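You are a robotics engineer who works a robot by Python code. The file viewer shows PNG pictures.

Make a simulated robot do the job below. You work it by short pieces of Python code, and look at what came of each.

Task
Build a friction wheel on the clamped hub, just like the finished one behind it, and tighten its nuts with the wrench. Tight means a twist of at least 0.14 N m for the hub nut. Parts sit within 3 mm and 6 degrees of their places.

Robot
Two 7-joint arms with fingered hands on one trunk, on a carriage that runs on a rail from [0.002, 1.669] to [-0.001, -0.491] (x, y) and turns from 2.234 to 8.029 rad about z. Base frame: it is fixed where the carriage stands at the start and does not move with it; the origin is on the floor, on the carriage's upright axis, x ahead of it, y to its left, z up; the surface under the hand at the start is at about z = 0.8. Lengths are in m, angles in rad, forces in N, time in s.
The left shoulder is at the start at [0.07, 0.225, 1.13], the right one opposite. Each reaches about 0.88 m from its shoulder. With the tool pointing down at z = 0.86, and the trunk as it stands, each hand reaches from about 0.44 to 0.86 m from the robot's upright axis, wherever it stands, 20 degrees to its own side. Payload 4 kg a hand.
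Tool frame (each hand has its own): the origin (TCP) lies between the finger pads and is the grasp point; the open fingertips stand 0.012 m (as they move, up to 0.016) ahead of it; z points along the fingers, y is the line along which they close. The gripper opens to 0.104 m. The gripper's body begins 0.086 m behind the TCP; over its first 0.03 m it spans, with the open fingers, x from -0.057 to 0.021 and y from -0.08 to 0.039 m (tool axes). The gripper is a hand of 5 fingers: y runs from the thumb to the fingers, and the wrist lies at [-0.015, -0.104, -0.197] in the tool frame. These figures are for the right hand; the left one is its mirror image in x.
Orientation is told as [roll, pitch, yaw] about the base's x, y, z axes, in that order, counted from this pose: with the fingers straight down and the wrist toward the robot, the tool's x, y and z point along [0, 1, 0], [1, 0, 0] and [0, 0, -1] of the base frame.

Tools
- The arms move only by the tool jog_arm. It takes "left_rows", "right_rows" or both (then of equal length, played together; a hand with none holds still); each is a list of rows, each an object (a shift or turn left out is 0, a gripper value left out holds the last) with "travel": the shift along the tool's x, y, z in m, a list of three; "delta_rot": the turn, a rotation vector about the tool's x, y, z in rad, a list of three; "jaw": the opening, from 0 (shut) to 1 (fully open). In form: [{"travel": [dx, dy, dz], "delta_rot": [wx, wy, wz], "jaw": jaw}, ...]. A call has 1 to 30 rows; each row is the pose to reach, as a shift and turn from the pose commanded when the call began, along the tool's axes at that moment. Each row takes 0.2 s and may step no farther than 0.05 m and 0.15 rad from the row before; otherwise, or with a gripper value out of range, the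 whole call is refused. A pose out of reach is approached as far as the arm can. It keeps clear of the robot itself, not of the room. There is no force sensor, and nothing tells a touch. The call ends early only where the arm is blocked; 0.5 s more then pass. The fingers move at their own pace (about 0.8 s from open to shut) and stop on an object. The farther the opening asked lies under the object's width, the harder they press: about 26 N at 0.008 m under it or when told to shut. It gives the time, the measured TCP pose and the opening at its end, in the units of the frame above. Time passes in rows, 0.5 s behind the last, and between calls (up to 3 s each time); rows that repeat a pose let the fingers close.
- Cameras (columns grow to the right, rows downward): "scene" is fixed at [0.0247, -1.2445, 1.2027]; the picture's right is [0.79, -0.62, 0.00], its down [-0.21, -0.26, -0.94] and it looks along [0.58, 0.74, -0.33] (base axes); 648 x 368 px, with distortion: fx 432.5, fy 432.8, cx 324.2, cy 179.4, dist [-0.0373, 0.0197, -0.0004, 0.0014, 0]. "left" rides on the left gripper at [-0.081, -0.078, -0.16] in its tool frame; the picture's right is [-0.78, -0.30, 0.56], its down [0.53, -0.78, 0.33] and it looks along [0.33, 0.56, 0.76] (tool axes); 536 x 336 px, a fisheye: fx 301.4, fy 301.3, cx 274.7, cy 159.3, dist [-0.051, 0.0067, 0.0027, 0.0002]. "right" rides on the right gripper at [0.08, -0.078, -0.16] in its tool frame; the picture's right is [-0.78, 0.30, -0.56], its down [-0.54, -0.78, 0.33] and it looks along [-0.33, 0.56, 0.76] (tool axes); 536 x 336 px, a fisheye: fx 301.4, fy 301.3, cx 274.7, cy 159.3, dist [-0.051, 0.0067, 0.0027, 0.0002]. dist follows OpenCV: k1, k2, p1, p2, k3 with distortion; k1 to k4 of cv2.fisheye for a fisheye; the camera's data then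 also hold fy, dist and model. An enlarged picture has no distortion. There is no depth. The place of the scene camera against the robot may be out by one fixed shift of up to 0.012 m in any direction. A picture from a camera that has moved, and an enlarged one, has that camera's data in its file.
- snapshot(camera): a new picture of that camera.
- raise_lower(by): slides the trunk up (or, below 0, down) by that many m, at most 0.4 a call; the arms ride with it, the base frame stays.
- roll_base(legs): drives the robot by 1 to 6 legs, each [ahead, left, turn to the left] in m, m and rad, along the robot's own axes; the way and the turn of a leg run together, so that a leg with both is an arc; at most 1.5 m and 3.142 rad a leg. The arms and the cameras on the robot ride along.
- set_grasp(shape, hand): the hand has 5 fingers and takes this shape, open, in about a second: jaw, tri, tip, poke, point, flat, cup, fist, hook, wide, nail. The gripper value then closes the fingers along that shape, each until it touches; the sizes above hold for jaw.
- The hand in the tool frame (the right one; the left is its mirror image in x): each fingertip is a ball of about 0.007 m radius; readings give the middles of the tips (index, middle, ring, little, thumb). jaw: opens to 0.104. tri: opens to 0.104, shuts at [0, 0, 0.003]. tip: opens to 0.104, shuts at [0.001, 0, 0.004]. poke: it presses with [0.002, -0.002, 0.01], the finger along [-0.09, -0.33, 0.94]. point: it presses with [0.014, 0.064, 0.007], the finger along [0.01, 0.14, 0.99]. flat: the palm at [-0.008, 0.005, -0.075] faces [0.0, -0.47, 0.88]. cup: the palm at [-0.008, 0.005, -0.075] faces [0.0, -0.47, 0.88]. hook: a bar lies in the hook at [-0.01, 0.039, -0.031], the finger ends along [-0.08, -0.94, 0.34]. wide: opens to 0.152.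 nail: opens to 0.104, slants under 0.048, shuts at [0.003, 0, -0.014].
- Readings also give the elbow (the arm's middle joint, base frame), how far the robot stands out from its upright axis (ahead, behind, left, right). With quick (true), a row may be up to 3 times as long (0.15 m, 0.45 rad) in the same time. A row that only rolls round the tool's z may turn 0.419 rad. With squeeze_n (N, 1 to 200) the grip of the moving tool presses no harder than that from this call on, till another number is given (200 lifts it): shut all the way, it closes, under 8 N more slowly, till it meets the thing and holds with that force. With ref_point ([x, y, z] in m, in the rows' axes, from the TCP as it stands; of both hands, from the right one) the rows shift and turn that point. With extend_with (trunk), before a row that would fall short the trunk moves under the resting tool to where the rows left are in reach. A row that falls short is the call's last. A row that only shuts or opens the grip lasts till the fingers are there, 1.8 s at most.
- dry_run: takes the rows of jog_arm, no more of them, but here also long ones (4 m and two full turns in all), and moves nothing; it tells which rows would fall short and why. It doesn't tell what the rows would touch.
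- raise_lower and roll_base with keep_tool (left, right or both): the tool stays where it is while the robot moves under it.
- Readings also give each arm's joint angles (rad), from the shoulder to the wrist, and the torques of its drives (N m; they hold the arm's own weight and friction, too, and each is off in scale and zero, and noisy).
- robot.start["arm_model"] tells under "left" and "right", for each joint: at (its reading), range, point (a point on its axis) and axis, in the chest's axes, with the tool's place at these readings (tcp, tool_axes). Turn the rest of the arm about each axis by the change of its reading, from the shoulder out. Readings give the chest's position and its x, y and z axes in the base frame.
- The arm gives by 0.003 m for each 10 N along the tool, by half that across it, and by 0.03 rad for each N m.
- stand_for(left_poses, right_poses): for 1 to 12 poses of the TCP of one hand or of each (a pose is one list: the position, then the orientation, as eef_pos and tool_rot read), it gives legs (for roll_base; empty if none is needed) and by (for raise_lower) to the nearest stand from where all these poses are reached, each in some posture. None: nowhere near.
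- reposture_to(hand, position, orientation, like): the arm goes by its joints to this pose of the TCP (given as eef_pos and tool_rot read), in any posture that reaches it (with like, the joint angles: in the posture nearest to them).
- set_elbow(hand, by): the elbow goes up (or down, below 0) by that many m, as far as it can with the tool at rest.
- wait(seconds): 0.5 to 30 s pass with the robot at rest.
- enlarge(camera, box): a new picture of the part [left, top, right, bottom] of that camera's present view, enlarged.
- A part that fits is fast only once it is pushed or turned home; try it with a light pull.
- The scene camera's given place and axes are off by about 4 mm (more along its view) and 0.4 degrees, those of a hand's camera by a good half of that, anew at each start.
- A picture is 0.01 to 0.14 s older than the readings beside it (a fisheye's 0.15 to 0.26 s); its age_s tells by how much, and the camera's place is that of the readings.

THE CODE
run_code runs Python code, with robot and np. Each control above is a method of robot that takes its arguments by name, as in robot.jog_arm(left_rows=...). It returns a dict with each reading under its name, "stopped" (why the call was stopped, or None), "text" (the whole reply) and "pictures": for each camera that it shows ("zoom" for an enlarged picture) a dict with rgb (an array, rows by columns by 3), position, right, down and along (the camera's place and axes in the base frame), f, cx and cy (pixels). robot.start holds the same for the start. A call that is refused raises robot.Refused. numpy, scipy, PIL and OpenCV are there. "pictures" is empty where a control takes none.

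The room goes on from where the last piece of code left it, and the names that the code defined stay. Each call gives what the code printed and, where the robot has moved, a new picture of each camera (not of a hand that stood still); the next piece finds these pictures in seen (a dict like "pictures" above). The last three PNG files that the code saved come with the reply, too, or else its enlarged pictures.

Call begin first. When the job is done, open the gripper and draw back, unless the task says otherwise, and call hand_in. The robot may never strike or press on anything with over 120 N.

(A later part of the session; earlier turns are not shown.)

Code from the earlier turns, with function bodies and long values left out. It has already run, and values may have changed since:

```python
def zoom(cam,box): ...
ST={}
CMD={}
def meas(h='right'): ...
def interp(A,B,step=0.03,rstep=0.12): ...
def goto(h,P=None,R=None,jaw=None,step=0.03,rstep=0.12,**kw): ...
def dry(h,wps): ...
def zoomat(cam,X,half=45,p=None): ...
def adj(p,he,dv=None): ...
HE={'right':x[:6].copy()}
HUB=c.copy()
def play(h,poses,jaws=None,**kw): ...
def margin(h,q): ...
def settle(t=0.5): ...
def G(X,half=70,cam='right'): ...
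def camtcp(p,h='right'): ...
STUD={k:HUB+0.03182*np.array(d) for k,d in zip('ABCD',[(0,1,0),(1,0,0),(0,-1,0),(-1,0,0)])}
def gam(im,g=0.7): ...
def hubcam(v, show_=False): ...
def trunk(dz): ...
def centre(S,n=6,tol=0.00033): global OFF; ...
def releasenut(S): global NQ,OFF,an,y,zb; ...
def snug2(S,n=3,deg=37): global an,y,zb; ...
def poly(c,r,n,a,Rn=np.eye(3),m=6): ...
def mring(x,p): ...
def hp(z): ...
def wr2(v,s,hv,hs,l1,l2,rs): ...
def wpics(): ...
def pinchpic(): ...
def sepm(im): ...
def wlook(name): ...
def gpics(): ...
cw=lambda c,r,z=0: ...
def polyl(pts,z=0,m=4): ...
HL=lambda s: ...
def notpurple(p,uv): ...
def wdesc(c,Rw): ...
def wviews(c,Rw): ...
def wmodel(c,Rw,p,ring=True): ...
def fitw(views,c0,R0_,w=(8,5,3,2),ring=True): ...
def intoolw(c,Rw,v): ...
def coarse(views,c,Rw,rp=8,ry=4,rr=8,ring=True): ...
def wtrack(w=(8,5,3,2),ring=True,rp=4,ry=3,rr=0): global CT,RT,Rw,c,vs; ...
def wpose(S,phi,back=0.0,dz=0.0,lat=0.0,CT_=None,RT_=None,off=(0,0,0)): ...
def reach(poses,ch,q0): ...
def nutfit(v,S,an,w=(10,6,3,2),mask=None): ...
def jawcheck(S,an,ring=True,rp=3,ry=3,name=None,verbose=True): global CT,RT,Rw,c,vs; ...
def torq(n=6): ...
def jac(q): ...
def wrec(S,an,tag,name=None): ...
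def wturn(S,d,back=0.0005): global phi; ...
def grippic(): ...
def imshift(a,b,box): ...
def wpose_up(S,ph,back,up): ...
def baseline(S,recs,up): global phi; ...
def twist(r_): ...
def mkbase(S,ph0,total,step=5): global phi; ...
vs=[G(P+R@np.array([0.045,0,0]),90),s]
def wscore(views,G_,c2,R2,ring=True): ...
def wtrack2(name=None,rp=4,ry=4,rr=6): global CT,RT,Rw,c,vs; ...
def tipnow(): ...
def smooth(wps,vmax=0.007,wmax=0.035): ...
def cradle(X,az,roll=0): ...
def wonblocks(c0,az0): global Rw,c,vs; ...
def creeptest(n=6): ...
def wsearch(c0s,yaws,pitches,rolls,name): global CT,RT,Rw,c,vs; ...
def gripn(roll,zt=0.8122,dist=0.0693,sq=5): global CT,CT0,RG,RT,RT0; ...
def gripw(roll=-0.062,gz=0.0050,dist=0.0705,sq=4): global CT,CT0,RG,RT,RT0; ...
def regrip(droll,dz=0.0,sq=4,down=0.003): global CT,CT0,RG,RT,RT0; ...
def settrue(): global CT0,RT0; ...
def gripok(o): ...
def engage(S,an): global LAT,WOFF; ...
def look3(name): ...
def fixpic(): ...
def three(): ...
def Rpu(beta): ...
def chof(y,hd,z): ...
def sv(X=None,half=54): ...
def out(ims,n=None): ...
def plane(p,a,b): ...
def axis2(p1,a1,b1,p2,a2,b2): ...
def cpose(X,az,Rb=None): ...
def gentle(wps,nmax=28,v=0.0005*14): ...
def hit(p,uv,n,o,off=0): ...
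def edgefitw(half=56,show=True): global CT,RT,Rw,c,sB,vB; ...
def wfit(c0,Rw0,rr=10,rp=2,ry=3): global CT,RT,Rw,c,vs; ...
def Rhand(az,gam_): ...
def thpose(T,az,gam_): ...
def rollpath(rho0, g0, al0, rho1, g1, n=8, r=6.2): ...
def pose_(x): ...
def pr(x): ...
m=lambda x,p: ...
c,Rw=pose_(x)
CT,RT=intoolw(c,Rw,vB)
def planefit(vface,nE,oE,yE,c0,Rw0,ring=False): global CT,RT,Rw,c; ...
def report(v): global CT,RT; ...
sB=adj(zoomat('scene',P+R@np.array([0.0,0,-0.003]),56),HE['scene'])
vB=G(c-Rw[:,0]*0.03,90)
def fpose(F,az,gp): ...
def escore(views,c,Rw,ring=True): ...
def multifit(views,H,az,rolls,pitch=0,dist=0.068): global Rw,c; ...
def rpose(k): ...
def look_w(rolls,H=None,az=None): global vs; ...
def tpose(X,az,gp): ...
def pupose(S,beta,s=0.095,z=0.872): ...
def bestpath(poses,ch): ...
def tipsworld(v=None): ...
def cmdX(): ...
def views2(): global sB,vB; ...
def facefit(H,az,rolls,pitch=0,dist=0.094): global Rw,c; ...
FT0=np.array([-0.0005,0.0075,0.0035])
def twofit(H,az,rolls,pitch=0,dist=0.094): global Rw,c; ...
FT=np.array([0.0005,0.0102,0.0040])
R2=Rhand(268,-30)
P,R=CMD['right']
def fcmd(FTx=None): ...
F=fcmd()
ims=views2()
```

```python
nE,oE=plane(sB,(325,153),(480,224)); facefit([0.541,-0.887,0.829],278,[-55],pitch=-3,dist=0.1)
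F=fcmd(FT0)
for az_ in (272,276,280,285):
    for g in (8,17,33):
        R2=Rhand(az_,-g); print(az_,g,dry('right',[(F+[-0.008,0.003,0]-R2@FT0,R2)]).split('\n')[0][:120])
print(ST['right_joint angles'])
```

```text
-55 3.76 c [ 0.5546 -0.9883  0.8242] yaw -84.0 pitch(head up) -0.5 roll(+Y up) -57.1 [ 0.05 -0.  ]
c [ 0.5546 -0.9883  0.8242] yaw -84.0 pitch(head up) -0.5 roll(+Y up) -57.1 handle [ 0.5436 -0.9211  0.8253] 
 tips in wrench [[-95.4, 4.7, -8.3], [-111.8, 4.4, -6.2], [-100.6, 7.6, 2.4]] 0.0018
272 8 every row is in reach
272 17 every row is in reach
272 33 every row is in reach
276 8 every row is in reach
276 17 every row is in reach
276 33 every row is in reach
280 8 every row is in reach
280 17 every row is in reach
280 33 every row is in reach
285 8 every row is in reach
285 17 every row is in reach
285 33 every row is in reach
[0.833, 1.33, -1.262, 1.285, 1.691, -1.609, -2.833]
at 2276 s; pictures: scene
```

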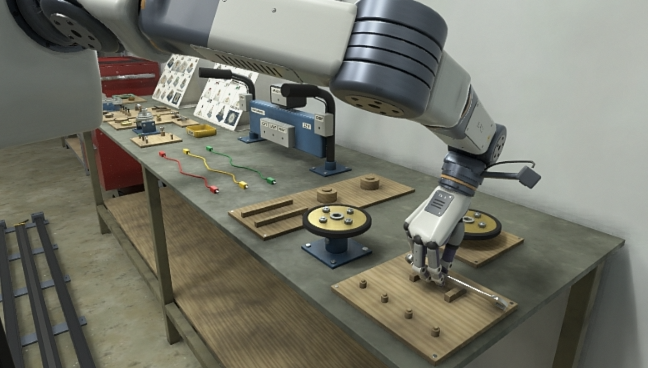

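```python
F=fcmd(FT0); R2=Rhand(277,-14)
play('right',interp(CMD['right'],(F+[-0.008,0.003,0.0]-R2@FT0,R2),0.001,0.025)); settle(); ims=views2(); print(tipsworld(vB).round(4))
P,R=CMD['right']; sh=-R[:,1]*0.0036
play('right',[(P+sh,R),(P+sh,R),(P+sh,R)],[None,0.06,None]); settle(); ims+=views2(); print(tipsworld(vB).round(4),ST['right_opening']); print(out(ims,3))
```

```text
[[ 0.5287 -0.8905  0.8166]
 [ 0.5254 -0.8743  0.8169]
 [ 0.5412 -0.8816  0.8211]]
[[ 0.528  -0.8916  0.8169]
 [ 0.5252 -0.8755  0.8169]
 [ 0.546  -0.8817  0.8227]] 0.0055
p33.png
at 2281 s; pictures: scene, right, p33.png
```

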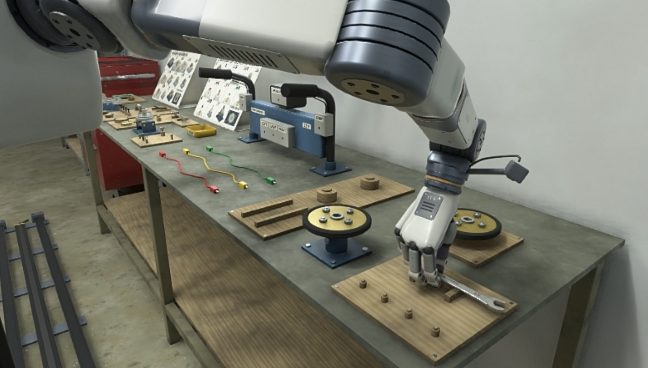

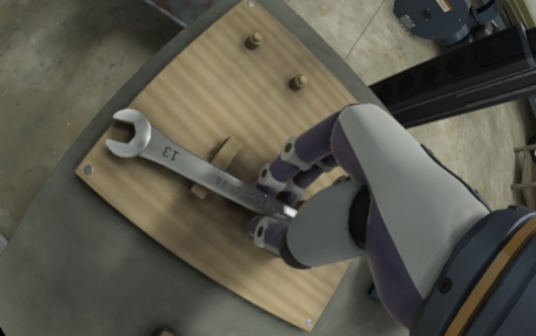

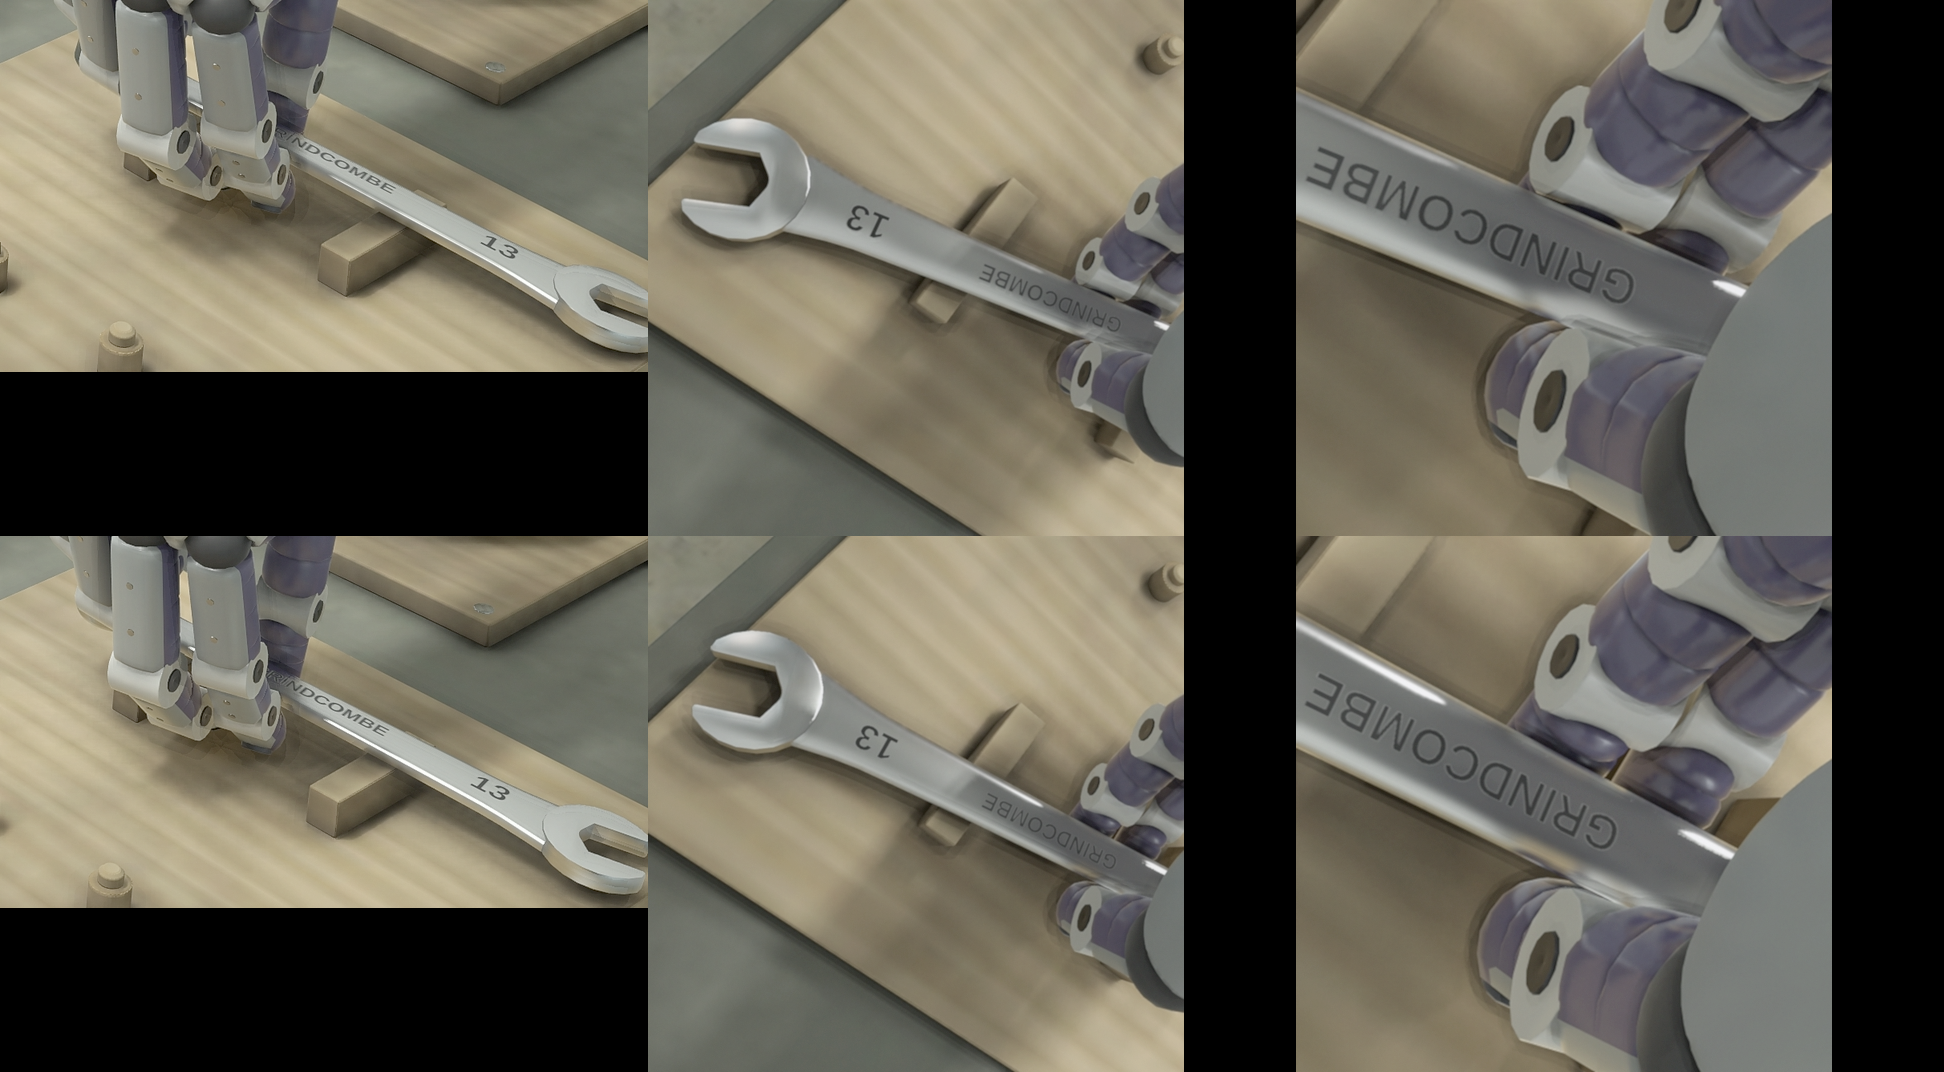

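```python
twofit([0.533,-0.882,0.8245],284,[0,-6],pitch=-4,dist=0.105)
P,R=CMD['right']; F=fcmd()
play('right',interp(CMD['right'],fpose(F+[0.002,0.003,0.0],277,0),0.001,0.03)); goto('right',jaw=0.12); settle(); goto('right',jaw=0.22); settle()
views2(); ims=twofit([0.535,-0.882,0.8215],282,[-2],pitch=-2,dist=0.105); print(tipsworld(vB).round(4)); print(out(ims))
```

```text
0 9.02 c [ 0.5536 -0.986   0.8187] yaw -80.6 pitch(head up) -6.8 roll(+Y up) -0.9 -2.8
   -6 9.03 c [ 0.5536 -0.986   0.8187] yaw -80.6 pitch(head up) -6.8 roll(+Y up) -0.9 -2.8
c [ 0.5536 -0.986   0.8187] yaw -80.6 pitch(head up) -6.8 roll(+Y up) -0.9 handle [ 0.5399 -0.9195  0.8237] 
 tips in wrench [[-96.4, -8.0, -10.8], [-112.6, -8.1, -12.7], [-103.8, 11.3, -5.5]] 0.0055
   -2 8.21 c [ 0.5519 -0.9847  0.8277] yaw -83.4 pitch(head up) 3.4 roll(+Y up) -4.4 1.4
c [ 0.5519 -0.9847  0.8277] yaw -83.4 pitch(head up) 3.4 roll(+Y up) -4.4 handle [ 0.5413 -0.9178  0.8208] 
 tips in wrench [[-98.3, -15.5, -2.5], [-114.6, -16.3, -1.5], [-107.1, 21.7, 1.8]] 0.024
[[ 0.5228 -0.8895  0.8173]
 [ 0.5202 -0.8734  0.8174]
 [ 0.559  -0.8764  0.8182]]
p34.png
at 2285 s; pictures: scene, right, p34.png
```

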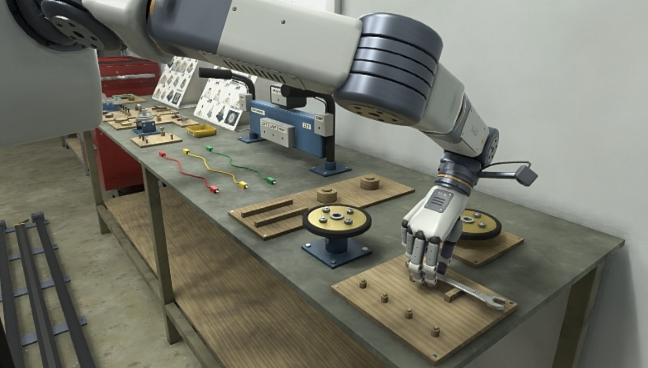

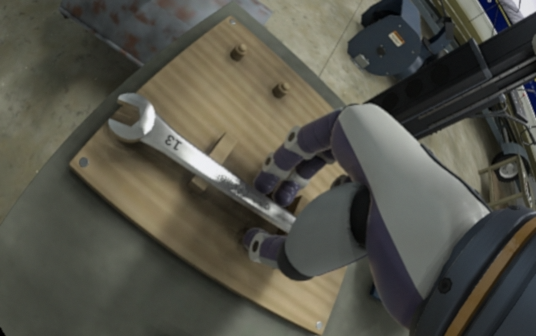

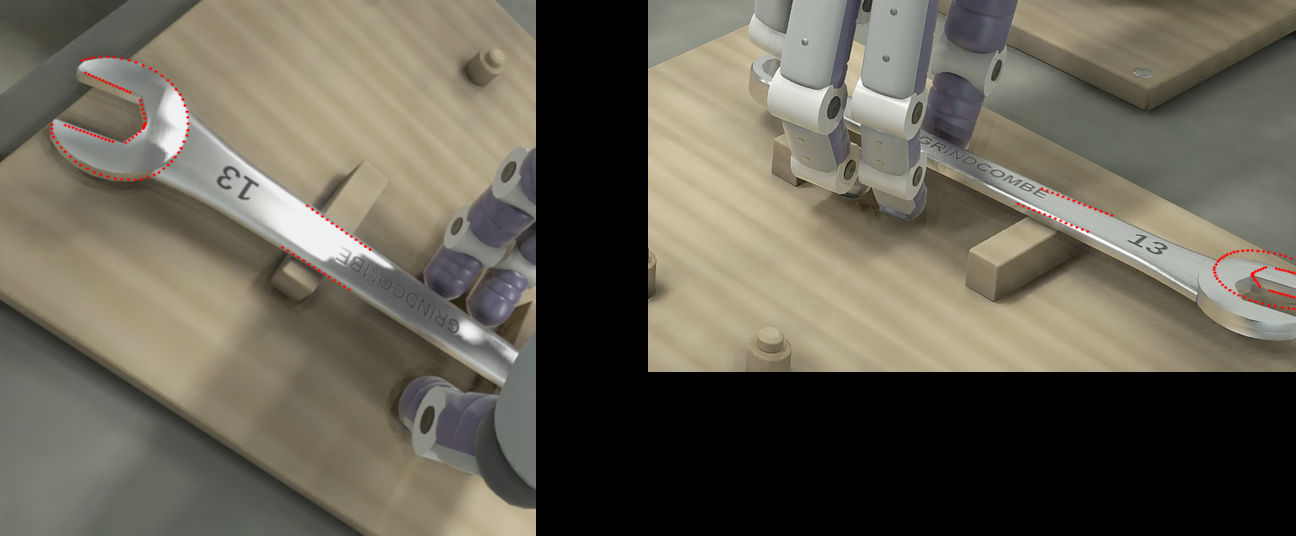

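```python
trunk(0.003); settle()
ims=wonblocks([0.551,-0.987,0.8238],278); report(vs[0])
X=cmdX(); t=tipsworld(vs[0]); mid=(t[:2].mean(0)+t[2])/2; offX=X-mid; print(offX)
H=c+Rw@np.array([-0.087,-0.0026,-0.003]); H[2]=0.8213; az=np.degrees(np.arctan2(Rw[1,0],Rw[0,0]))%360; print(H,az)
tp=tpose(H+offX,min(az,275),-2); print(dry('right',[tp]).split('\n')[0])
play('right',interp(CMD['right'],tp,0.0015,0.03)); settle(); print(tipsworld().round(4)); ims=wonblocks(c,az); report(vs[0]); print(out([ims[0][80:452],ims[1]]))
```

```text
c [ 0.5512 -0.9859  0.8234] yaw -82.7 pitch(head up) -0.0 roll(+Y up) -3.0 0.0008746503741883983
c [ 0.5512 -0.9859  0.8234] yaw -82.7 pitch(head up) -0.0 roll(+Y up) -3.0 handle [ 0.5398 -0.9188  0.8206] 
 tips in wrench [[-98.6, -12.4, -1.2], [-114.9, -13.0, -1.1], [-106.9, 24.8, 1.5]] 0.0243
[ 0.0025  0.0034 -0.0009]
[ 0.5374 -0.8999  0.8213] 277.3105021394669
every row is in reach
[[ 0.5181 -0.9092  0.8206]
 [ 0.5161 -0.893   0.8207]
 [ 0.5545 -0.8975  0.8199]]
c [ 0.5504 -0.9871  0.8243] yaw -85.4 pitch(head up) 0.1 roll(+Y up) -2.2 -0.0030382679936981787
c [ 0.5504 -0.9871  0.8243] yaw -85.4 pitch(head up) 0.1 roll(+Y up) -2.2 handle [ 0.5422 -0.9196  0.8213] 
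 tips in wrench [[-79.5, -23.9, -2.0], [-95.8, -24.6, -1.9], [-88.3, 13.3, -1.2]] 0.024
p35.png
at 2290 s; pictures: scene, right, left, p35.png
```

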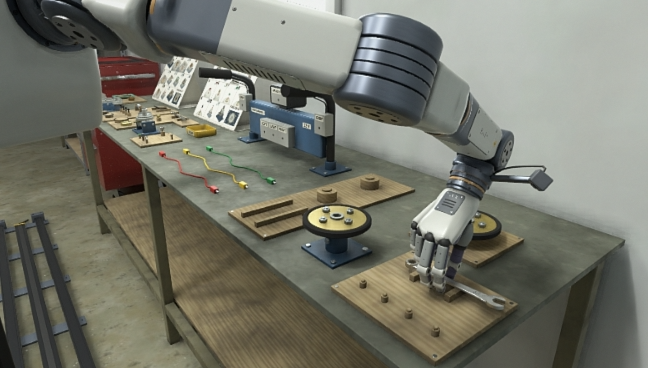

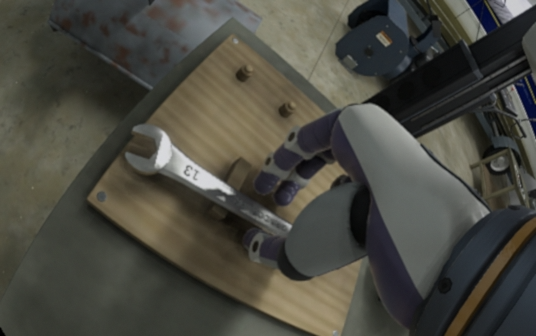

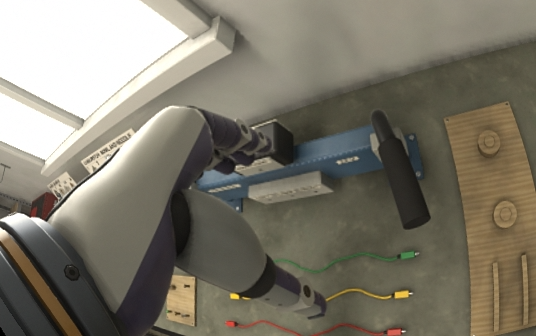

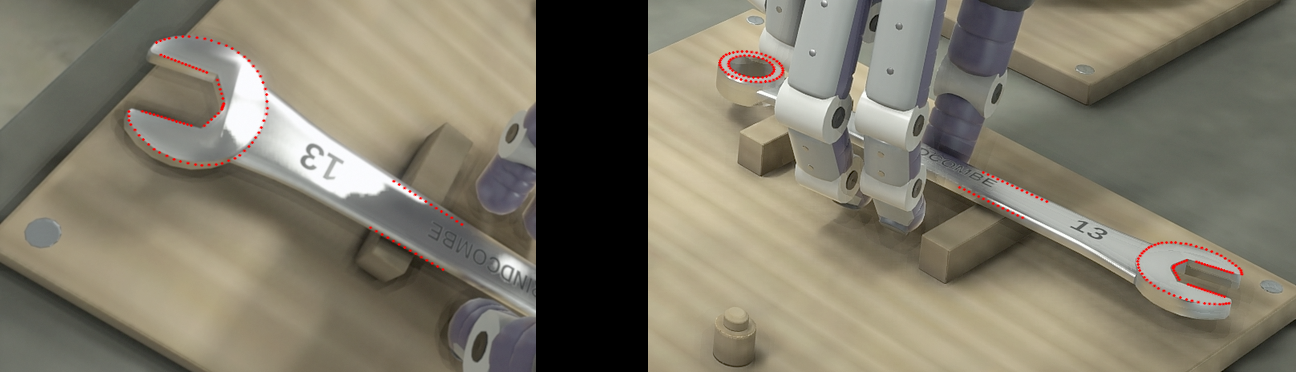

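```python
X=cmdX(); play('right',interp(CMD['right'],tpose(X+[0.005,0,0.0012],274.5,-2.5),0.0015,0.03)); settle(); goto('right',jaw=0.13); settle(); print(tipsworld().round(4))
goto('right',jaw=0.09); settle(); print(ST['right_opening'],tipsworld().round(4))
X=cmdX(); play('right',interp(CMD['right'],tpose(X+[-0.007,0.021,0],267,-2.5),0.0015,0.03)); settle()
goto('right',jaw=0.22); settle()
ims=wonblocks([0.532,-0.966,0.8238],267); report(vs[0]); print(tipsworld(vs[0]).round(4)); print(out([ims[0][80:452],ims[1]]))
```

```text
[[ 0.5269 -0.9074  0.8242]
 [ 0.5278 -0.891   0.8239]
 [ 0.5525 -0.8987  0.8248]]
0.0128 [[ 0.5277 -0.9069  0.8247]
 [ 0.528  -0.8901  0.8239]
 [ 0.5511 -0.8975  0.8237]]
c [ 0.5286 -0.9658  0.8232] yaw -95.9 pitch(head up) -0.0 roll(+Y up) -1.9 -0.0032701182936240854
c [ 0.5286 -0.9658  0.8232] yaw -95.9 pitch(head up) -0.0 roll(+Y up) -1.9 handle [ 0.533  -0.8979  0.8203] 
 tips in wrench [[-77.5, -19.0, 2.4], [-95.2, -19.9, 2.7], [-88.5, 18.2, 3.9]] 0.0242
[[ 0.5149 -0.8866  0.8234]
 [ 0.5159 -0.8689  0.8237]
 [ 0.553  -0.8794  0.8236]]
p36.png
at 2301 s; pictures: scene, right, p36.png
```

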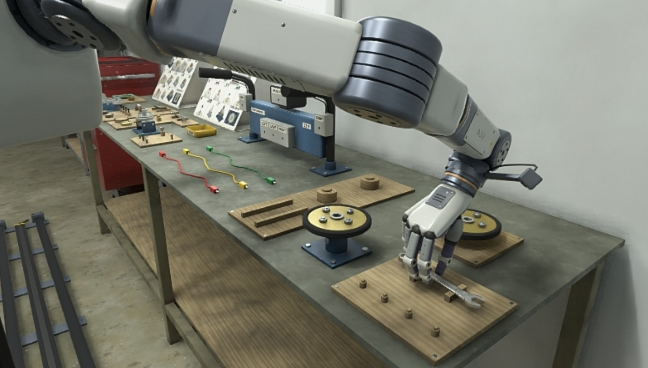

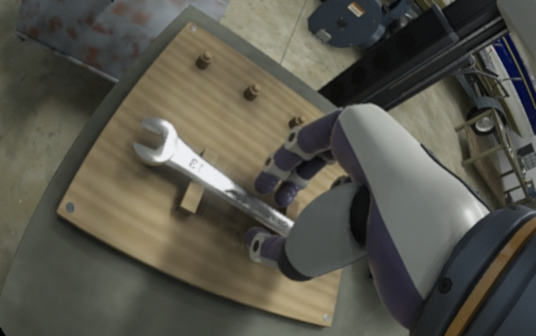

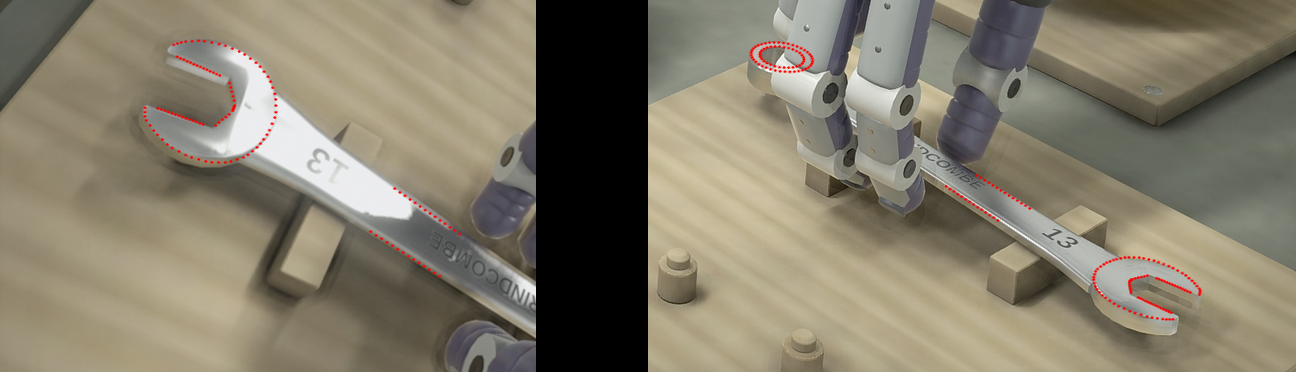

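```python
cW,RwW=c.copy(),Rw.copy()
P,R=CMD['right']; goto('right',P+[0,0,0.075],R,step=0.02)
PHL=np.radians(225); XW=np.array([np.cos(PHL),np.sin(PHL),0]); YW=np.array([-XW[1],XW[0],0])
JL=HUB+XW*0.020; GL=JL-XW*0.0685-YW*0.0026; RL=Rhand(225,3.7); PL=np.array([GL[0],GL[1],0.8825]); print(PL)
goto('right',PL+[0,0,0.025],RL,step=0.025,rstep=0.1); goto('right',PL+[0,0,0.008],RL,step=0.005); settle(); print(ST['right_joint angles'],meas()[0])
v=G(HUB,110); s=adj(zoomat('scene',HUB,70),HE['scene']); print(out([gam(v['rgb']),gam(s['rgb'])]))
```

```text
[ 0.52   -0.6548  0.8825]
[0.923, 1.223, -1.199, 1.587, 2.075, -1.429, -1.775] [ 0.5164 -0.6579  0.8925]
p37.png
at 2306 s; pictures: scene, right, p37.png
```

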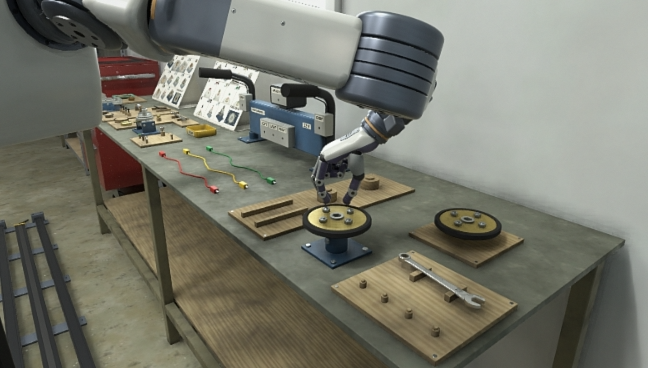

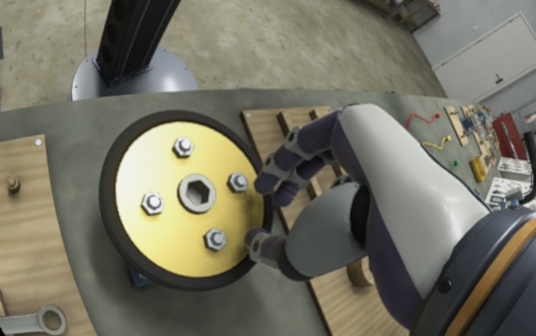

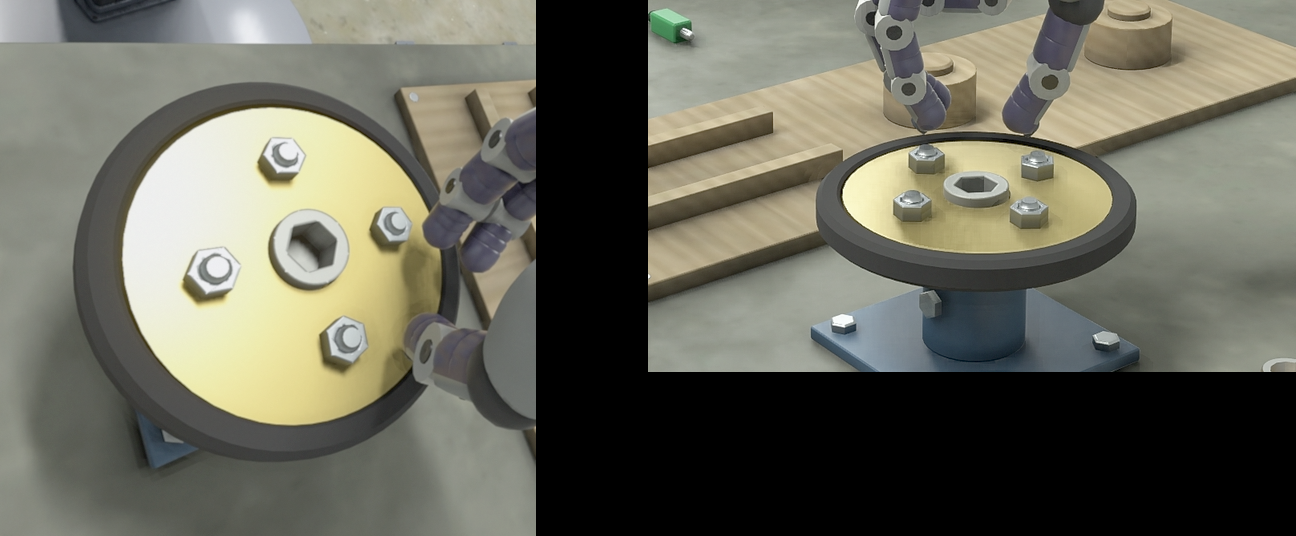

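```python
q=hubcam(v); Pc,Rc_=camtcp(q); print(q['shift'],Pc,meas()[0],CMD['right'][0]); OFFL=CMD['right'][0]-Pc; print('OFFL',OFFL)
P,R=CMD['right']; goto('right',P+[0,0,0.06],R,step=0.02)
def gpose(X,az,gp): R=Rhand(az,-gp); return np.array(X,float),R
Xp=HUB-XW*0.085; Xp[2]=0.95
wp=[gpose(Xp,225,g) for g in (0,22,45,67,90)]+[gpose(Xp+[0,0,-0.078],225,90)]
print(dry('right',wp)[:900]); print(np.abs(wp[-1][1]-Rpu(-45)).max())
print(ST['chest position'])
```

```text
[ 0.0007 -0.0006 -0.0006] [ 0.5149 -0.6552  0.8908] [ 0.5164 -0.6579  0.8925] [ 0.52   -0.6548  0.8905]
OFFL [ 0.0051  0.0004 -0.0003]
every row is in reach
right fingertips at the last pose, as now bent (base frame): [[0.541, -0.643, 0.854], [0.554, -0.63, 0.854], [0.523, -0.576, 0.879], [0.526, -0.564, 0.88], [0.547, -0.636, 0.891]]
2.220446049250313e-16
[-0.0012, -0.4858, 1.2348]
at 2307 s; pictures: scene, right
```

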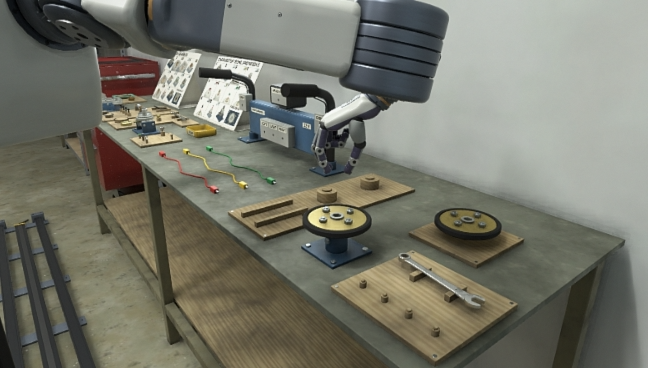

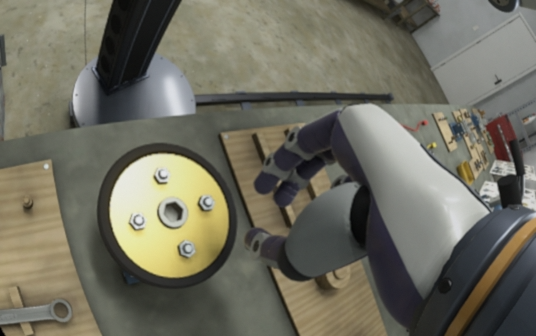

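```python
ps=[];cur=CMD['right']
for w_ in wp[:5]: ps+=interp(cur,w_,0.02,0.08); cur=w_
play('right',ps); trunk(0.06); goto('right',[Xp[0],Xp[1],0.905],step=0.015); settle(); print(ST['right_joint angles'],margin('right',np.array(ST['right_joint angles'])).round(2),meas()[0],ST['right_elbow'])
P,R=meas(); v=G(HUB,110); s=adj(zoomat('scene',P-R[:,2]*0.04,90),HE['scene']); print(out([gam(v['rgb']),gam(s['rgb'])]))
```

```text
[1.222, 0.63, -2.072, 1.829, 0.593, -1.827, -0.475] [1.75 1.03 0.49 0.68 2.27 0.18 2.53] [ 0.5449 -0.634   0.9036] [0.46, -0.7432, 1.1917]
p38.png
at 2316 s; pictures: scene, right, left, p38.png
```

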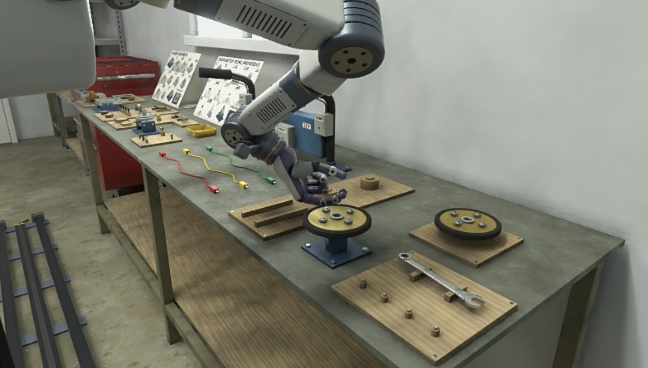

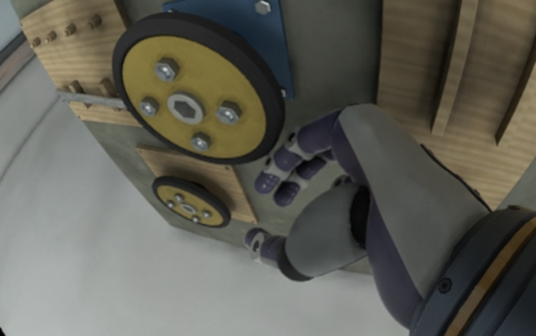

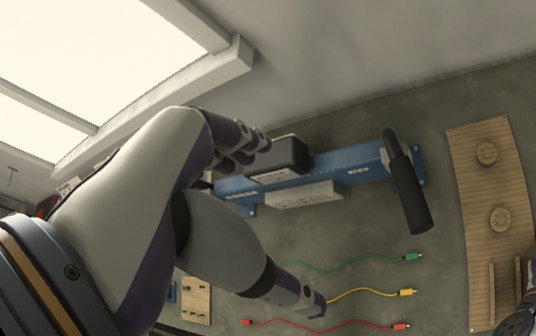

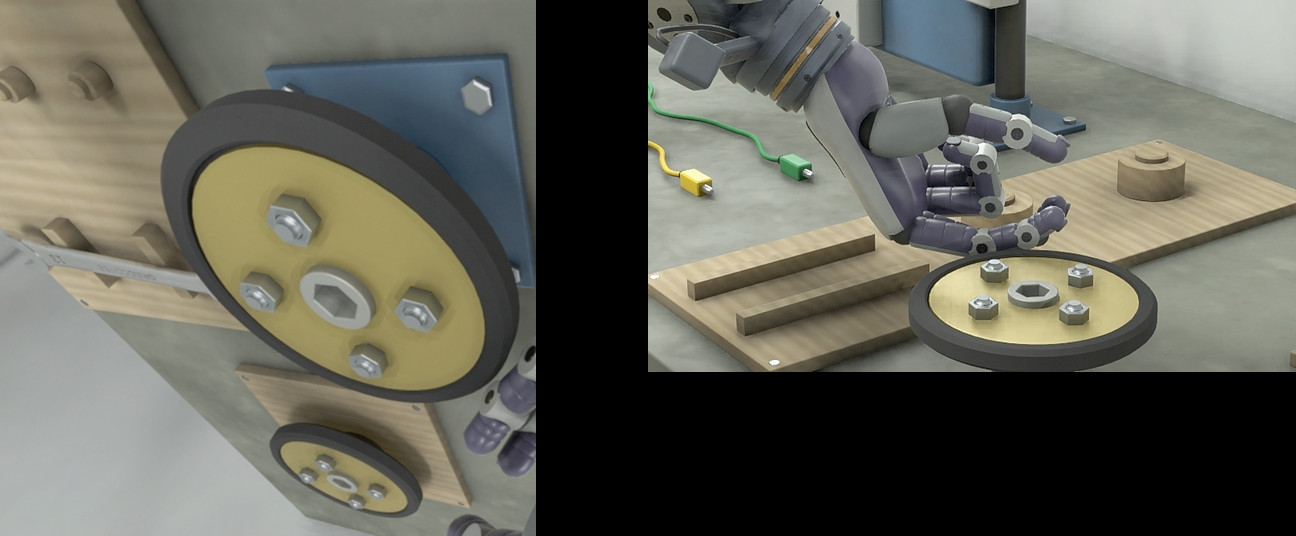

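```python
def up(p,dz): return p[0]+[0,0,dz],p[1]
sG=0.107
def arc(S,b0,b1,n,dz=0): return [up(pupose(S,b,sG),dz) for b in np.linspace(b0,b1,n)]
tour=[(np.array([Xp[0],Xp[1],0.874]),Rpu(-45))]+arc(STUD['B'],-45,6,3,0.02)+arc(STUD['B'],6,-40,3)+arc(STUD['A'],-40,36,3,0.02)+arc(STUD['A'],36,-36,4)+arc(STUD['D'],-10,97,4,0.02)+arc(STUD['D'],97,26,4)
print(dry('right',tour)[:900])
tour=arc(STUD['A'],-40,36,3,0.02)+arc(STUD['D'],50,97,2,0.02)+arc(STUD['C'],110,161,3,0.02)+arc(STUD['C'],161,90,5)
print(dry('right',tour)[:900])
```

```text
right hand would fall short: row 19 (row 19: joint 1, 5 at its end (1 is at the shoulder); short by 0.004 m and 0.0 rad; another posture of the arm reaches the last pose; with extend_with the robot looks for a place from which the rows are in reach)
right fingertips at the last pose, as now bent (base frame): [[0.413, -0.604, 0.854], [0.405, -0.588, 0.854], [0.345, -0.6, 0.879], [0.334, -0.593, 0.88], [0.408, -0.597, 0.891]]
right hand would fall short: row 6, 7, 8, 9, 10, 11, 12, 13 (row 6: joint 1, 5 at its end (1 is at the shoulder); short by 0.02 m and 0.07 rad; another posture of the arm reaches the last pose; with extend_with the robot looks for a place from which the rows are in reach)
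right fingertips at the last pose, as now bent (base frame): [[0.386, -0.722, 0.855], [0.368, -0.722, 0.855], [0.352, -0.782, 0.88], [0.341, -0.788, 0.881], [0.377, -0.723, 0.892]]
at 2316 s; pictures: scene
```

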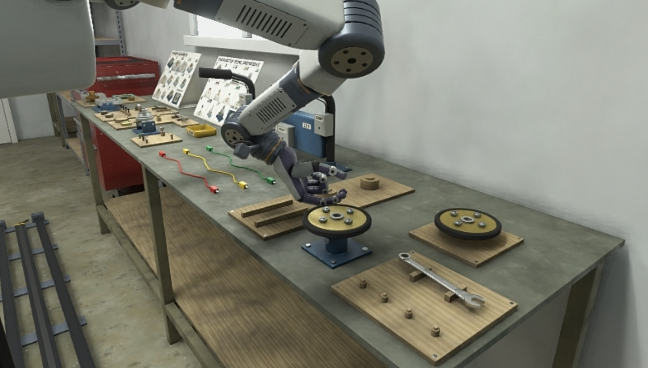

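```python
goto('right',[Xp[0],Xp[1],1.01],step=0.02); trunk(-0.06)
ps=[];cur=CMD['right']
for w_ in wp[:5][::-1]: ps+=interp(cur,w_,0.02,0.08); cur=w_
play('right',ps)
goto('right',[0.536,-0.896,0.90],Rhand(264,3.7),step=0.025,rstep=0.1); goto('right',[0.536,-0.896,0.85],step=0.015); settle()
ims=wonblocks(cW,264); print(ST['right_joint angles'])
ims=gripw(roll=-0.065,gz=0.0053,dist=0.0685,sq=4); report(vs[0]); print(out(ims+[gam(zoom('right',[215,150,315,250])['rgb'])]))
```

```text
c [ 0.5276 -0.9661  0.8236] yaw -96.1 pitch(head up) 0.1 roll(+Y up) -1.9 -0.0032509326893020727
[1.302, 1.271, -1.836, 1.101, 1.925, -1.758, -2.896]
c [ 0.5273 -0.966   0.8236] yaw -96.1 pitch(head up) 0.1 roll(+Y up) -2.1 -0.0030227398036454067
c [ 0.525  -0.9651  0.8233] yaw -97.0 pitch(head up) 0.1 roll(+Y up) -2.1 -0.002639589865621127
g [-0.5  0.1  4.5] 0.004552309234743979
c [ 0.5253 -0.9658  0.823 ] yaw -97.0 pitch(head up) 0.1 roll(+Y up) -1.9 -0.003457081461949396
g [-0.7  0.1  5.2] 0.005124907980348314
TCP [ 0.5312 -0.8978  0.8256] 0.0157 [[0.0078, 0.0127, 0.0034], [-0.0091, 0.0134, 0.0029], [0.0016, -0.012, 0.0023]]
c [ 0.5277 -0.9659  0.8231] yaw -95.5 pitch(head up) 0.1 roll(+Y up) -1.3 -0.003537514141106782
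[ 0.0678 -0.0037  0.0025]
c [ 0.5277 -0.9659  0.8231] yaw -95.5 pitch(head up) 0.1 roll(+Y up) -1.3 handle [ 0.5315 -0.8979  0.82  ] 
 tips in wrench [[-60.1, -13.3, 2.6], [-77.0, -13.8, 3.1], [-66.1, 11.5, 2.7]] 0.0157
p39.png
at 2337 s; pictures: scene, right, left, p39.png
```

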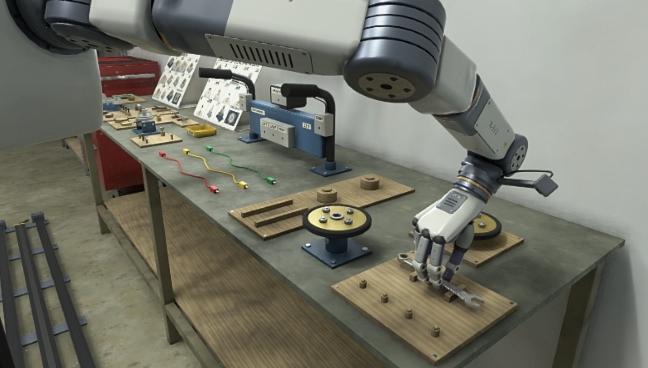

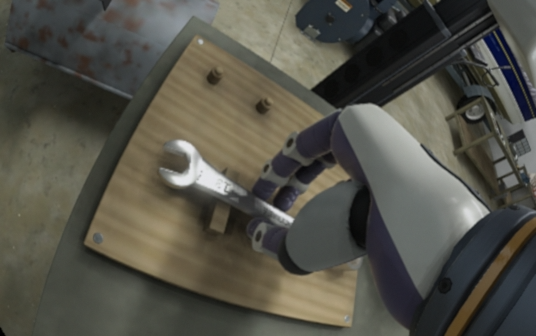

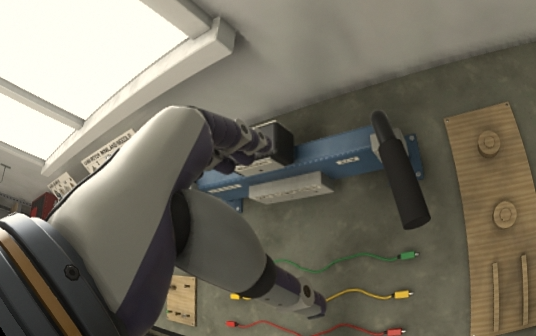

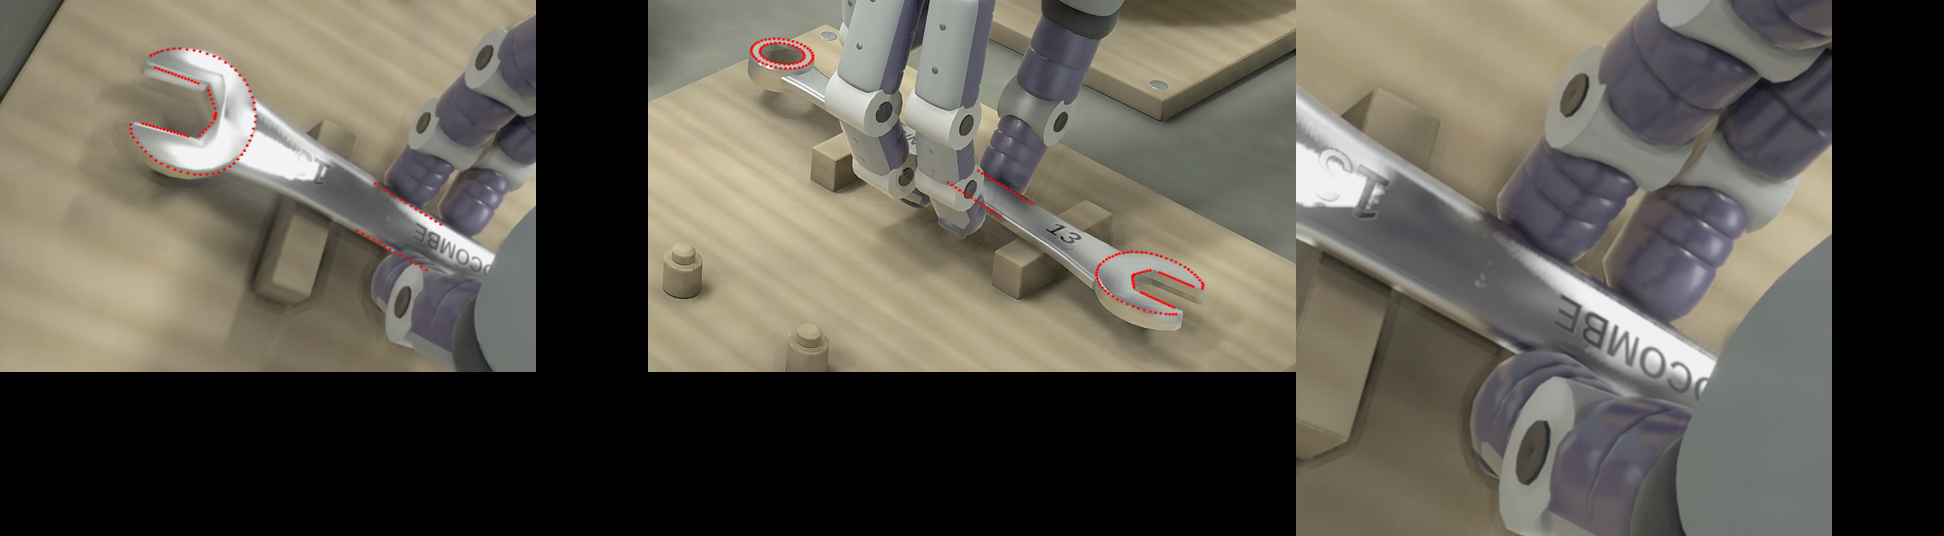

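```python
trunk(0.003); ims=[]
for k in range(3):
    settle(1.0); ims+=wtrack(rp=3,ry=2,rr=5)[1:]; report(vs[0])
print(out(ims))
```

```text
c [ 0.5285 -0.9647  0.8281] yaw -94.7 pitch(head up) 2.4 roll(+Y up) -0.8 skew -2.2 in tool [67.6 -4.6  0.1] [-0.6 -2.4  0.8] open 0.0157
c [ 0.5285 -0.9647  0.8281] yaw -94.7 pitch(head up) 2.4 roll(+Y up) -0.8 handle [ 0.5314 -0.8969  0.8222] 
 tips in wrench [[-60.3, -13.5, 2.9], [-77.2, -13.7, 4.0], [-66.5, 11.9, 3.1]] 0.0157
c [ 0.5284 -0.9648  0.828 ] yaw -94.7 pitch(head up) 2.4 roll(+Y up) -0.8 skew -2.3 in tool [67.7 -4.6  0.1] [-0.7 -2.4  0.8] open 0.0157
c [ 0.5284 -0.9648  0.828 ] yaw -94.7 pitch(head up) 2.4 roll(+Y up) -0.8 handle [ 0.5314 -0.897   0.8221] 
 tips in wrench [[-60.3, -13.5, 2.9], [-77.2, -13.8, 4.0], [-66.5, 11.9, 3.1]] 0.0157
c [ 0.5285 -0.9648  0.8279] yaw -94.7 pitch(head up) 2.4 roll(+Y up) -0.8 skew -2.4 in tool [67.7 -4.6  0.1] [-0.7 -2.4  0.8] open 0.0157
c [ 0.5285 -0.9648  0.8279] yaw -94.7 pitch(head up) 2.4 roll(+Y up) -0.8 handle [ 0.5314 -0.897   0.8221] 
 tips in wrench [[-60.3, -13.5, 2.9], [-77.2, -13.8, 4.1], [-66.5, 11.9, 3.2]] 0.0157
p40.png
at 2341 s; pictures: scene, left, p40.png
```

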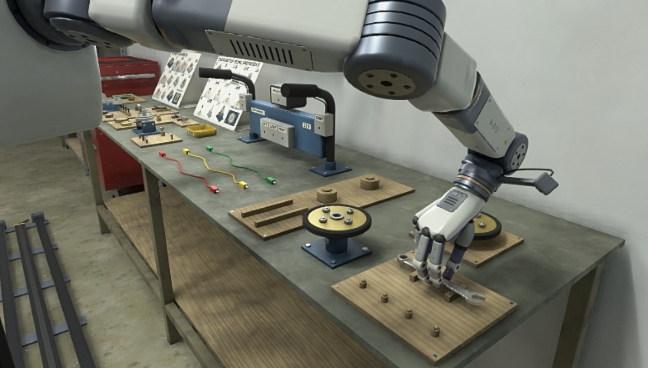

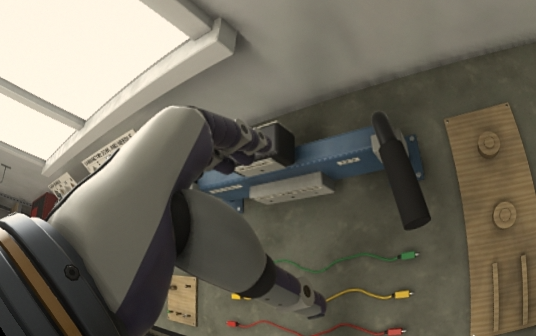

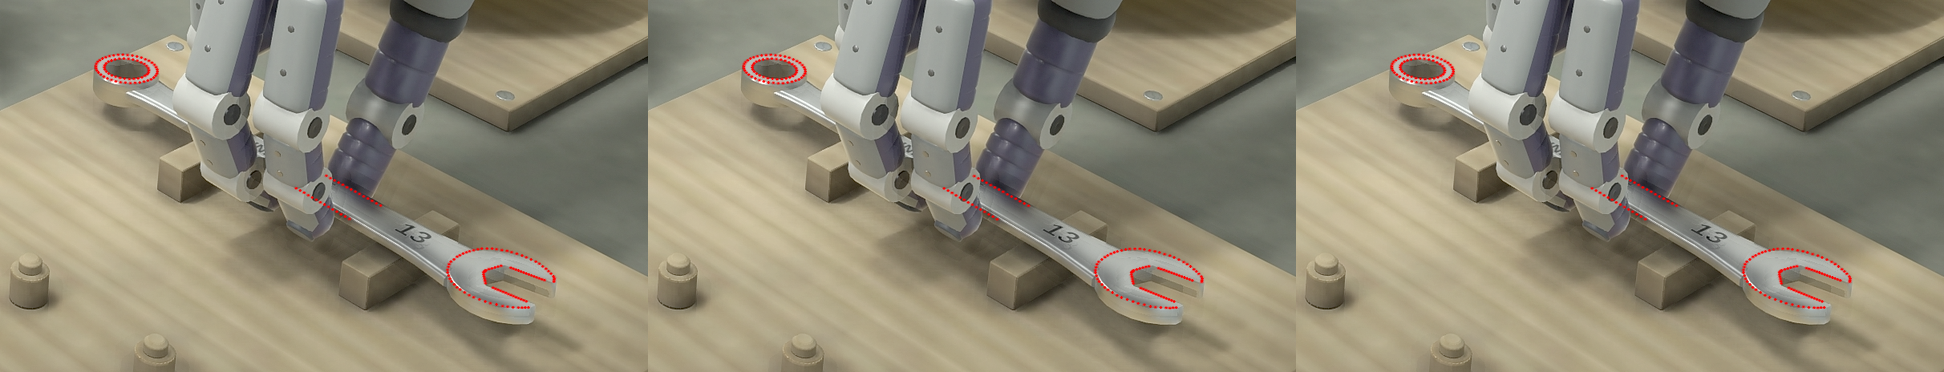

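```python
trunk(-0.003); goto('right',jaw=0.17); settle(); P,R=CMD['right']; goto('right',P-R[:,0]*0.0025,step=0.001); settle(); trunk(-0.0012); settle()
wonblocks(c,264.5); report(vs[0]); print(tipsworld(vs[0]).round(4))
goto('right',jaw=0.0,squeeze_n=4); settle(1.0); ims=wonblocks(c,264.5)[1:]; report(vs[0]); CT0,RT0=CT.copy(),RT.copy(); print(tipsworld(vs[0]).round(4))
```

```text
c [ 0.5299 -0.9666  0.8259] yaw -94.3 pitch(head up) 1.2 roll(+Y up) -2.0 -0.003725781273624637
c [ 0.5299 -0.9666  0.8259] yaw -94.3 pitch(head up) 1.2 roll(+Y up) -2.0 handle [ 0.5323 -0.8987  0.8217] 
 tips in wrench [[-63.6, -14.4, 0.2], [-80.2, -15.0, 1.5], [-68.9, 13.5, 1.2]] 0.0174
[[ 0.5176 -0.9017  0.8223]
 [ 0.5184 -0.8851  0.8234]
 [ 0.5459 -0.8985  0.8223]]
c [ 0.5295 -0.9667  0.8244] yaw -94.7 pitch(head up) 0.4 roll(+Y up) -2.4 -0.0033720705786643794
c [ 0.5295 -0.9667  0.8244] yaw -94.7 pitch(head up) 0.4 roll(+Y up) -2.4 handle [ 0.5323 -0.8987  0.821 ] 
 tips in wrench [[-62.3, -12.4, 0.7], [-80.2, -13.2, 0.9], [-69.5, 11.6, 1.0]] 0.0115
[[ 0.5196 -0.9031  0.8222]
 [ 0.5202 -0.8852  0.8223]
 [ 0.5441 -0.8978  0.8215]]
at 2348 s; pictures: scene, right, left, 4751_zoom.png, 4755_zoom.png, 4757_zoom.png
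```

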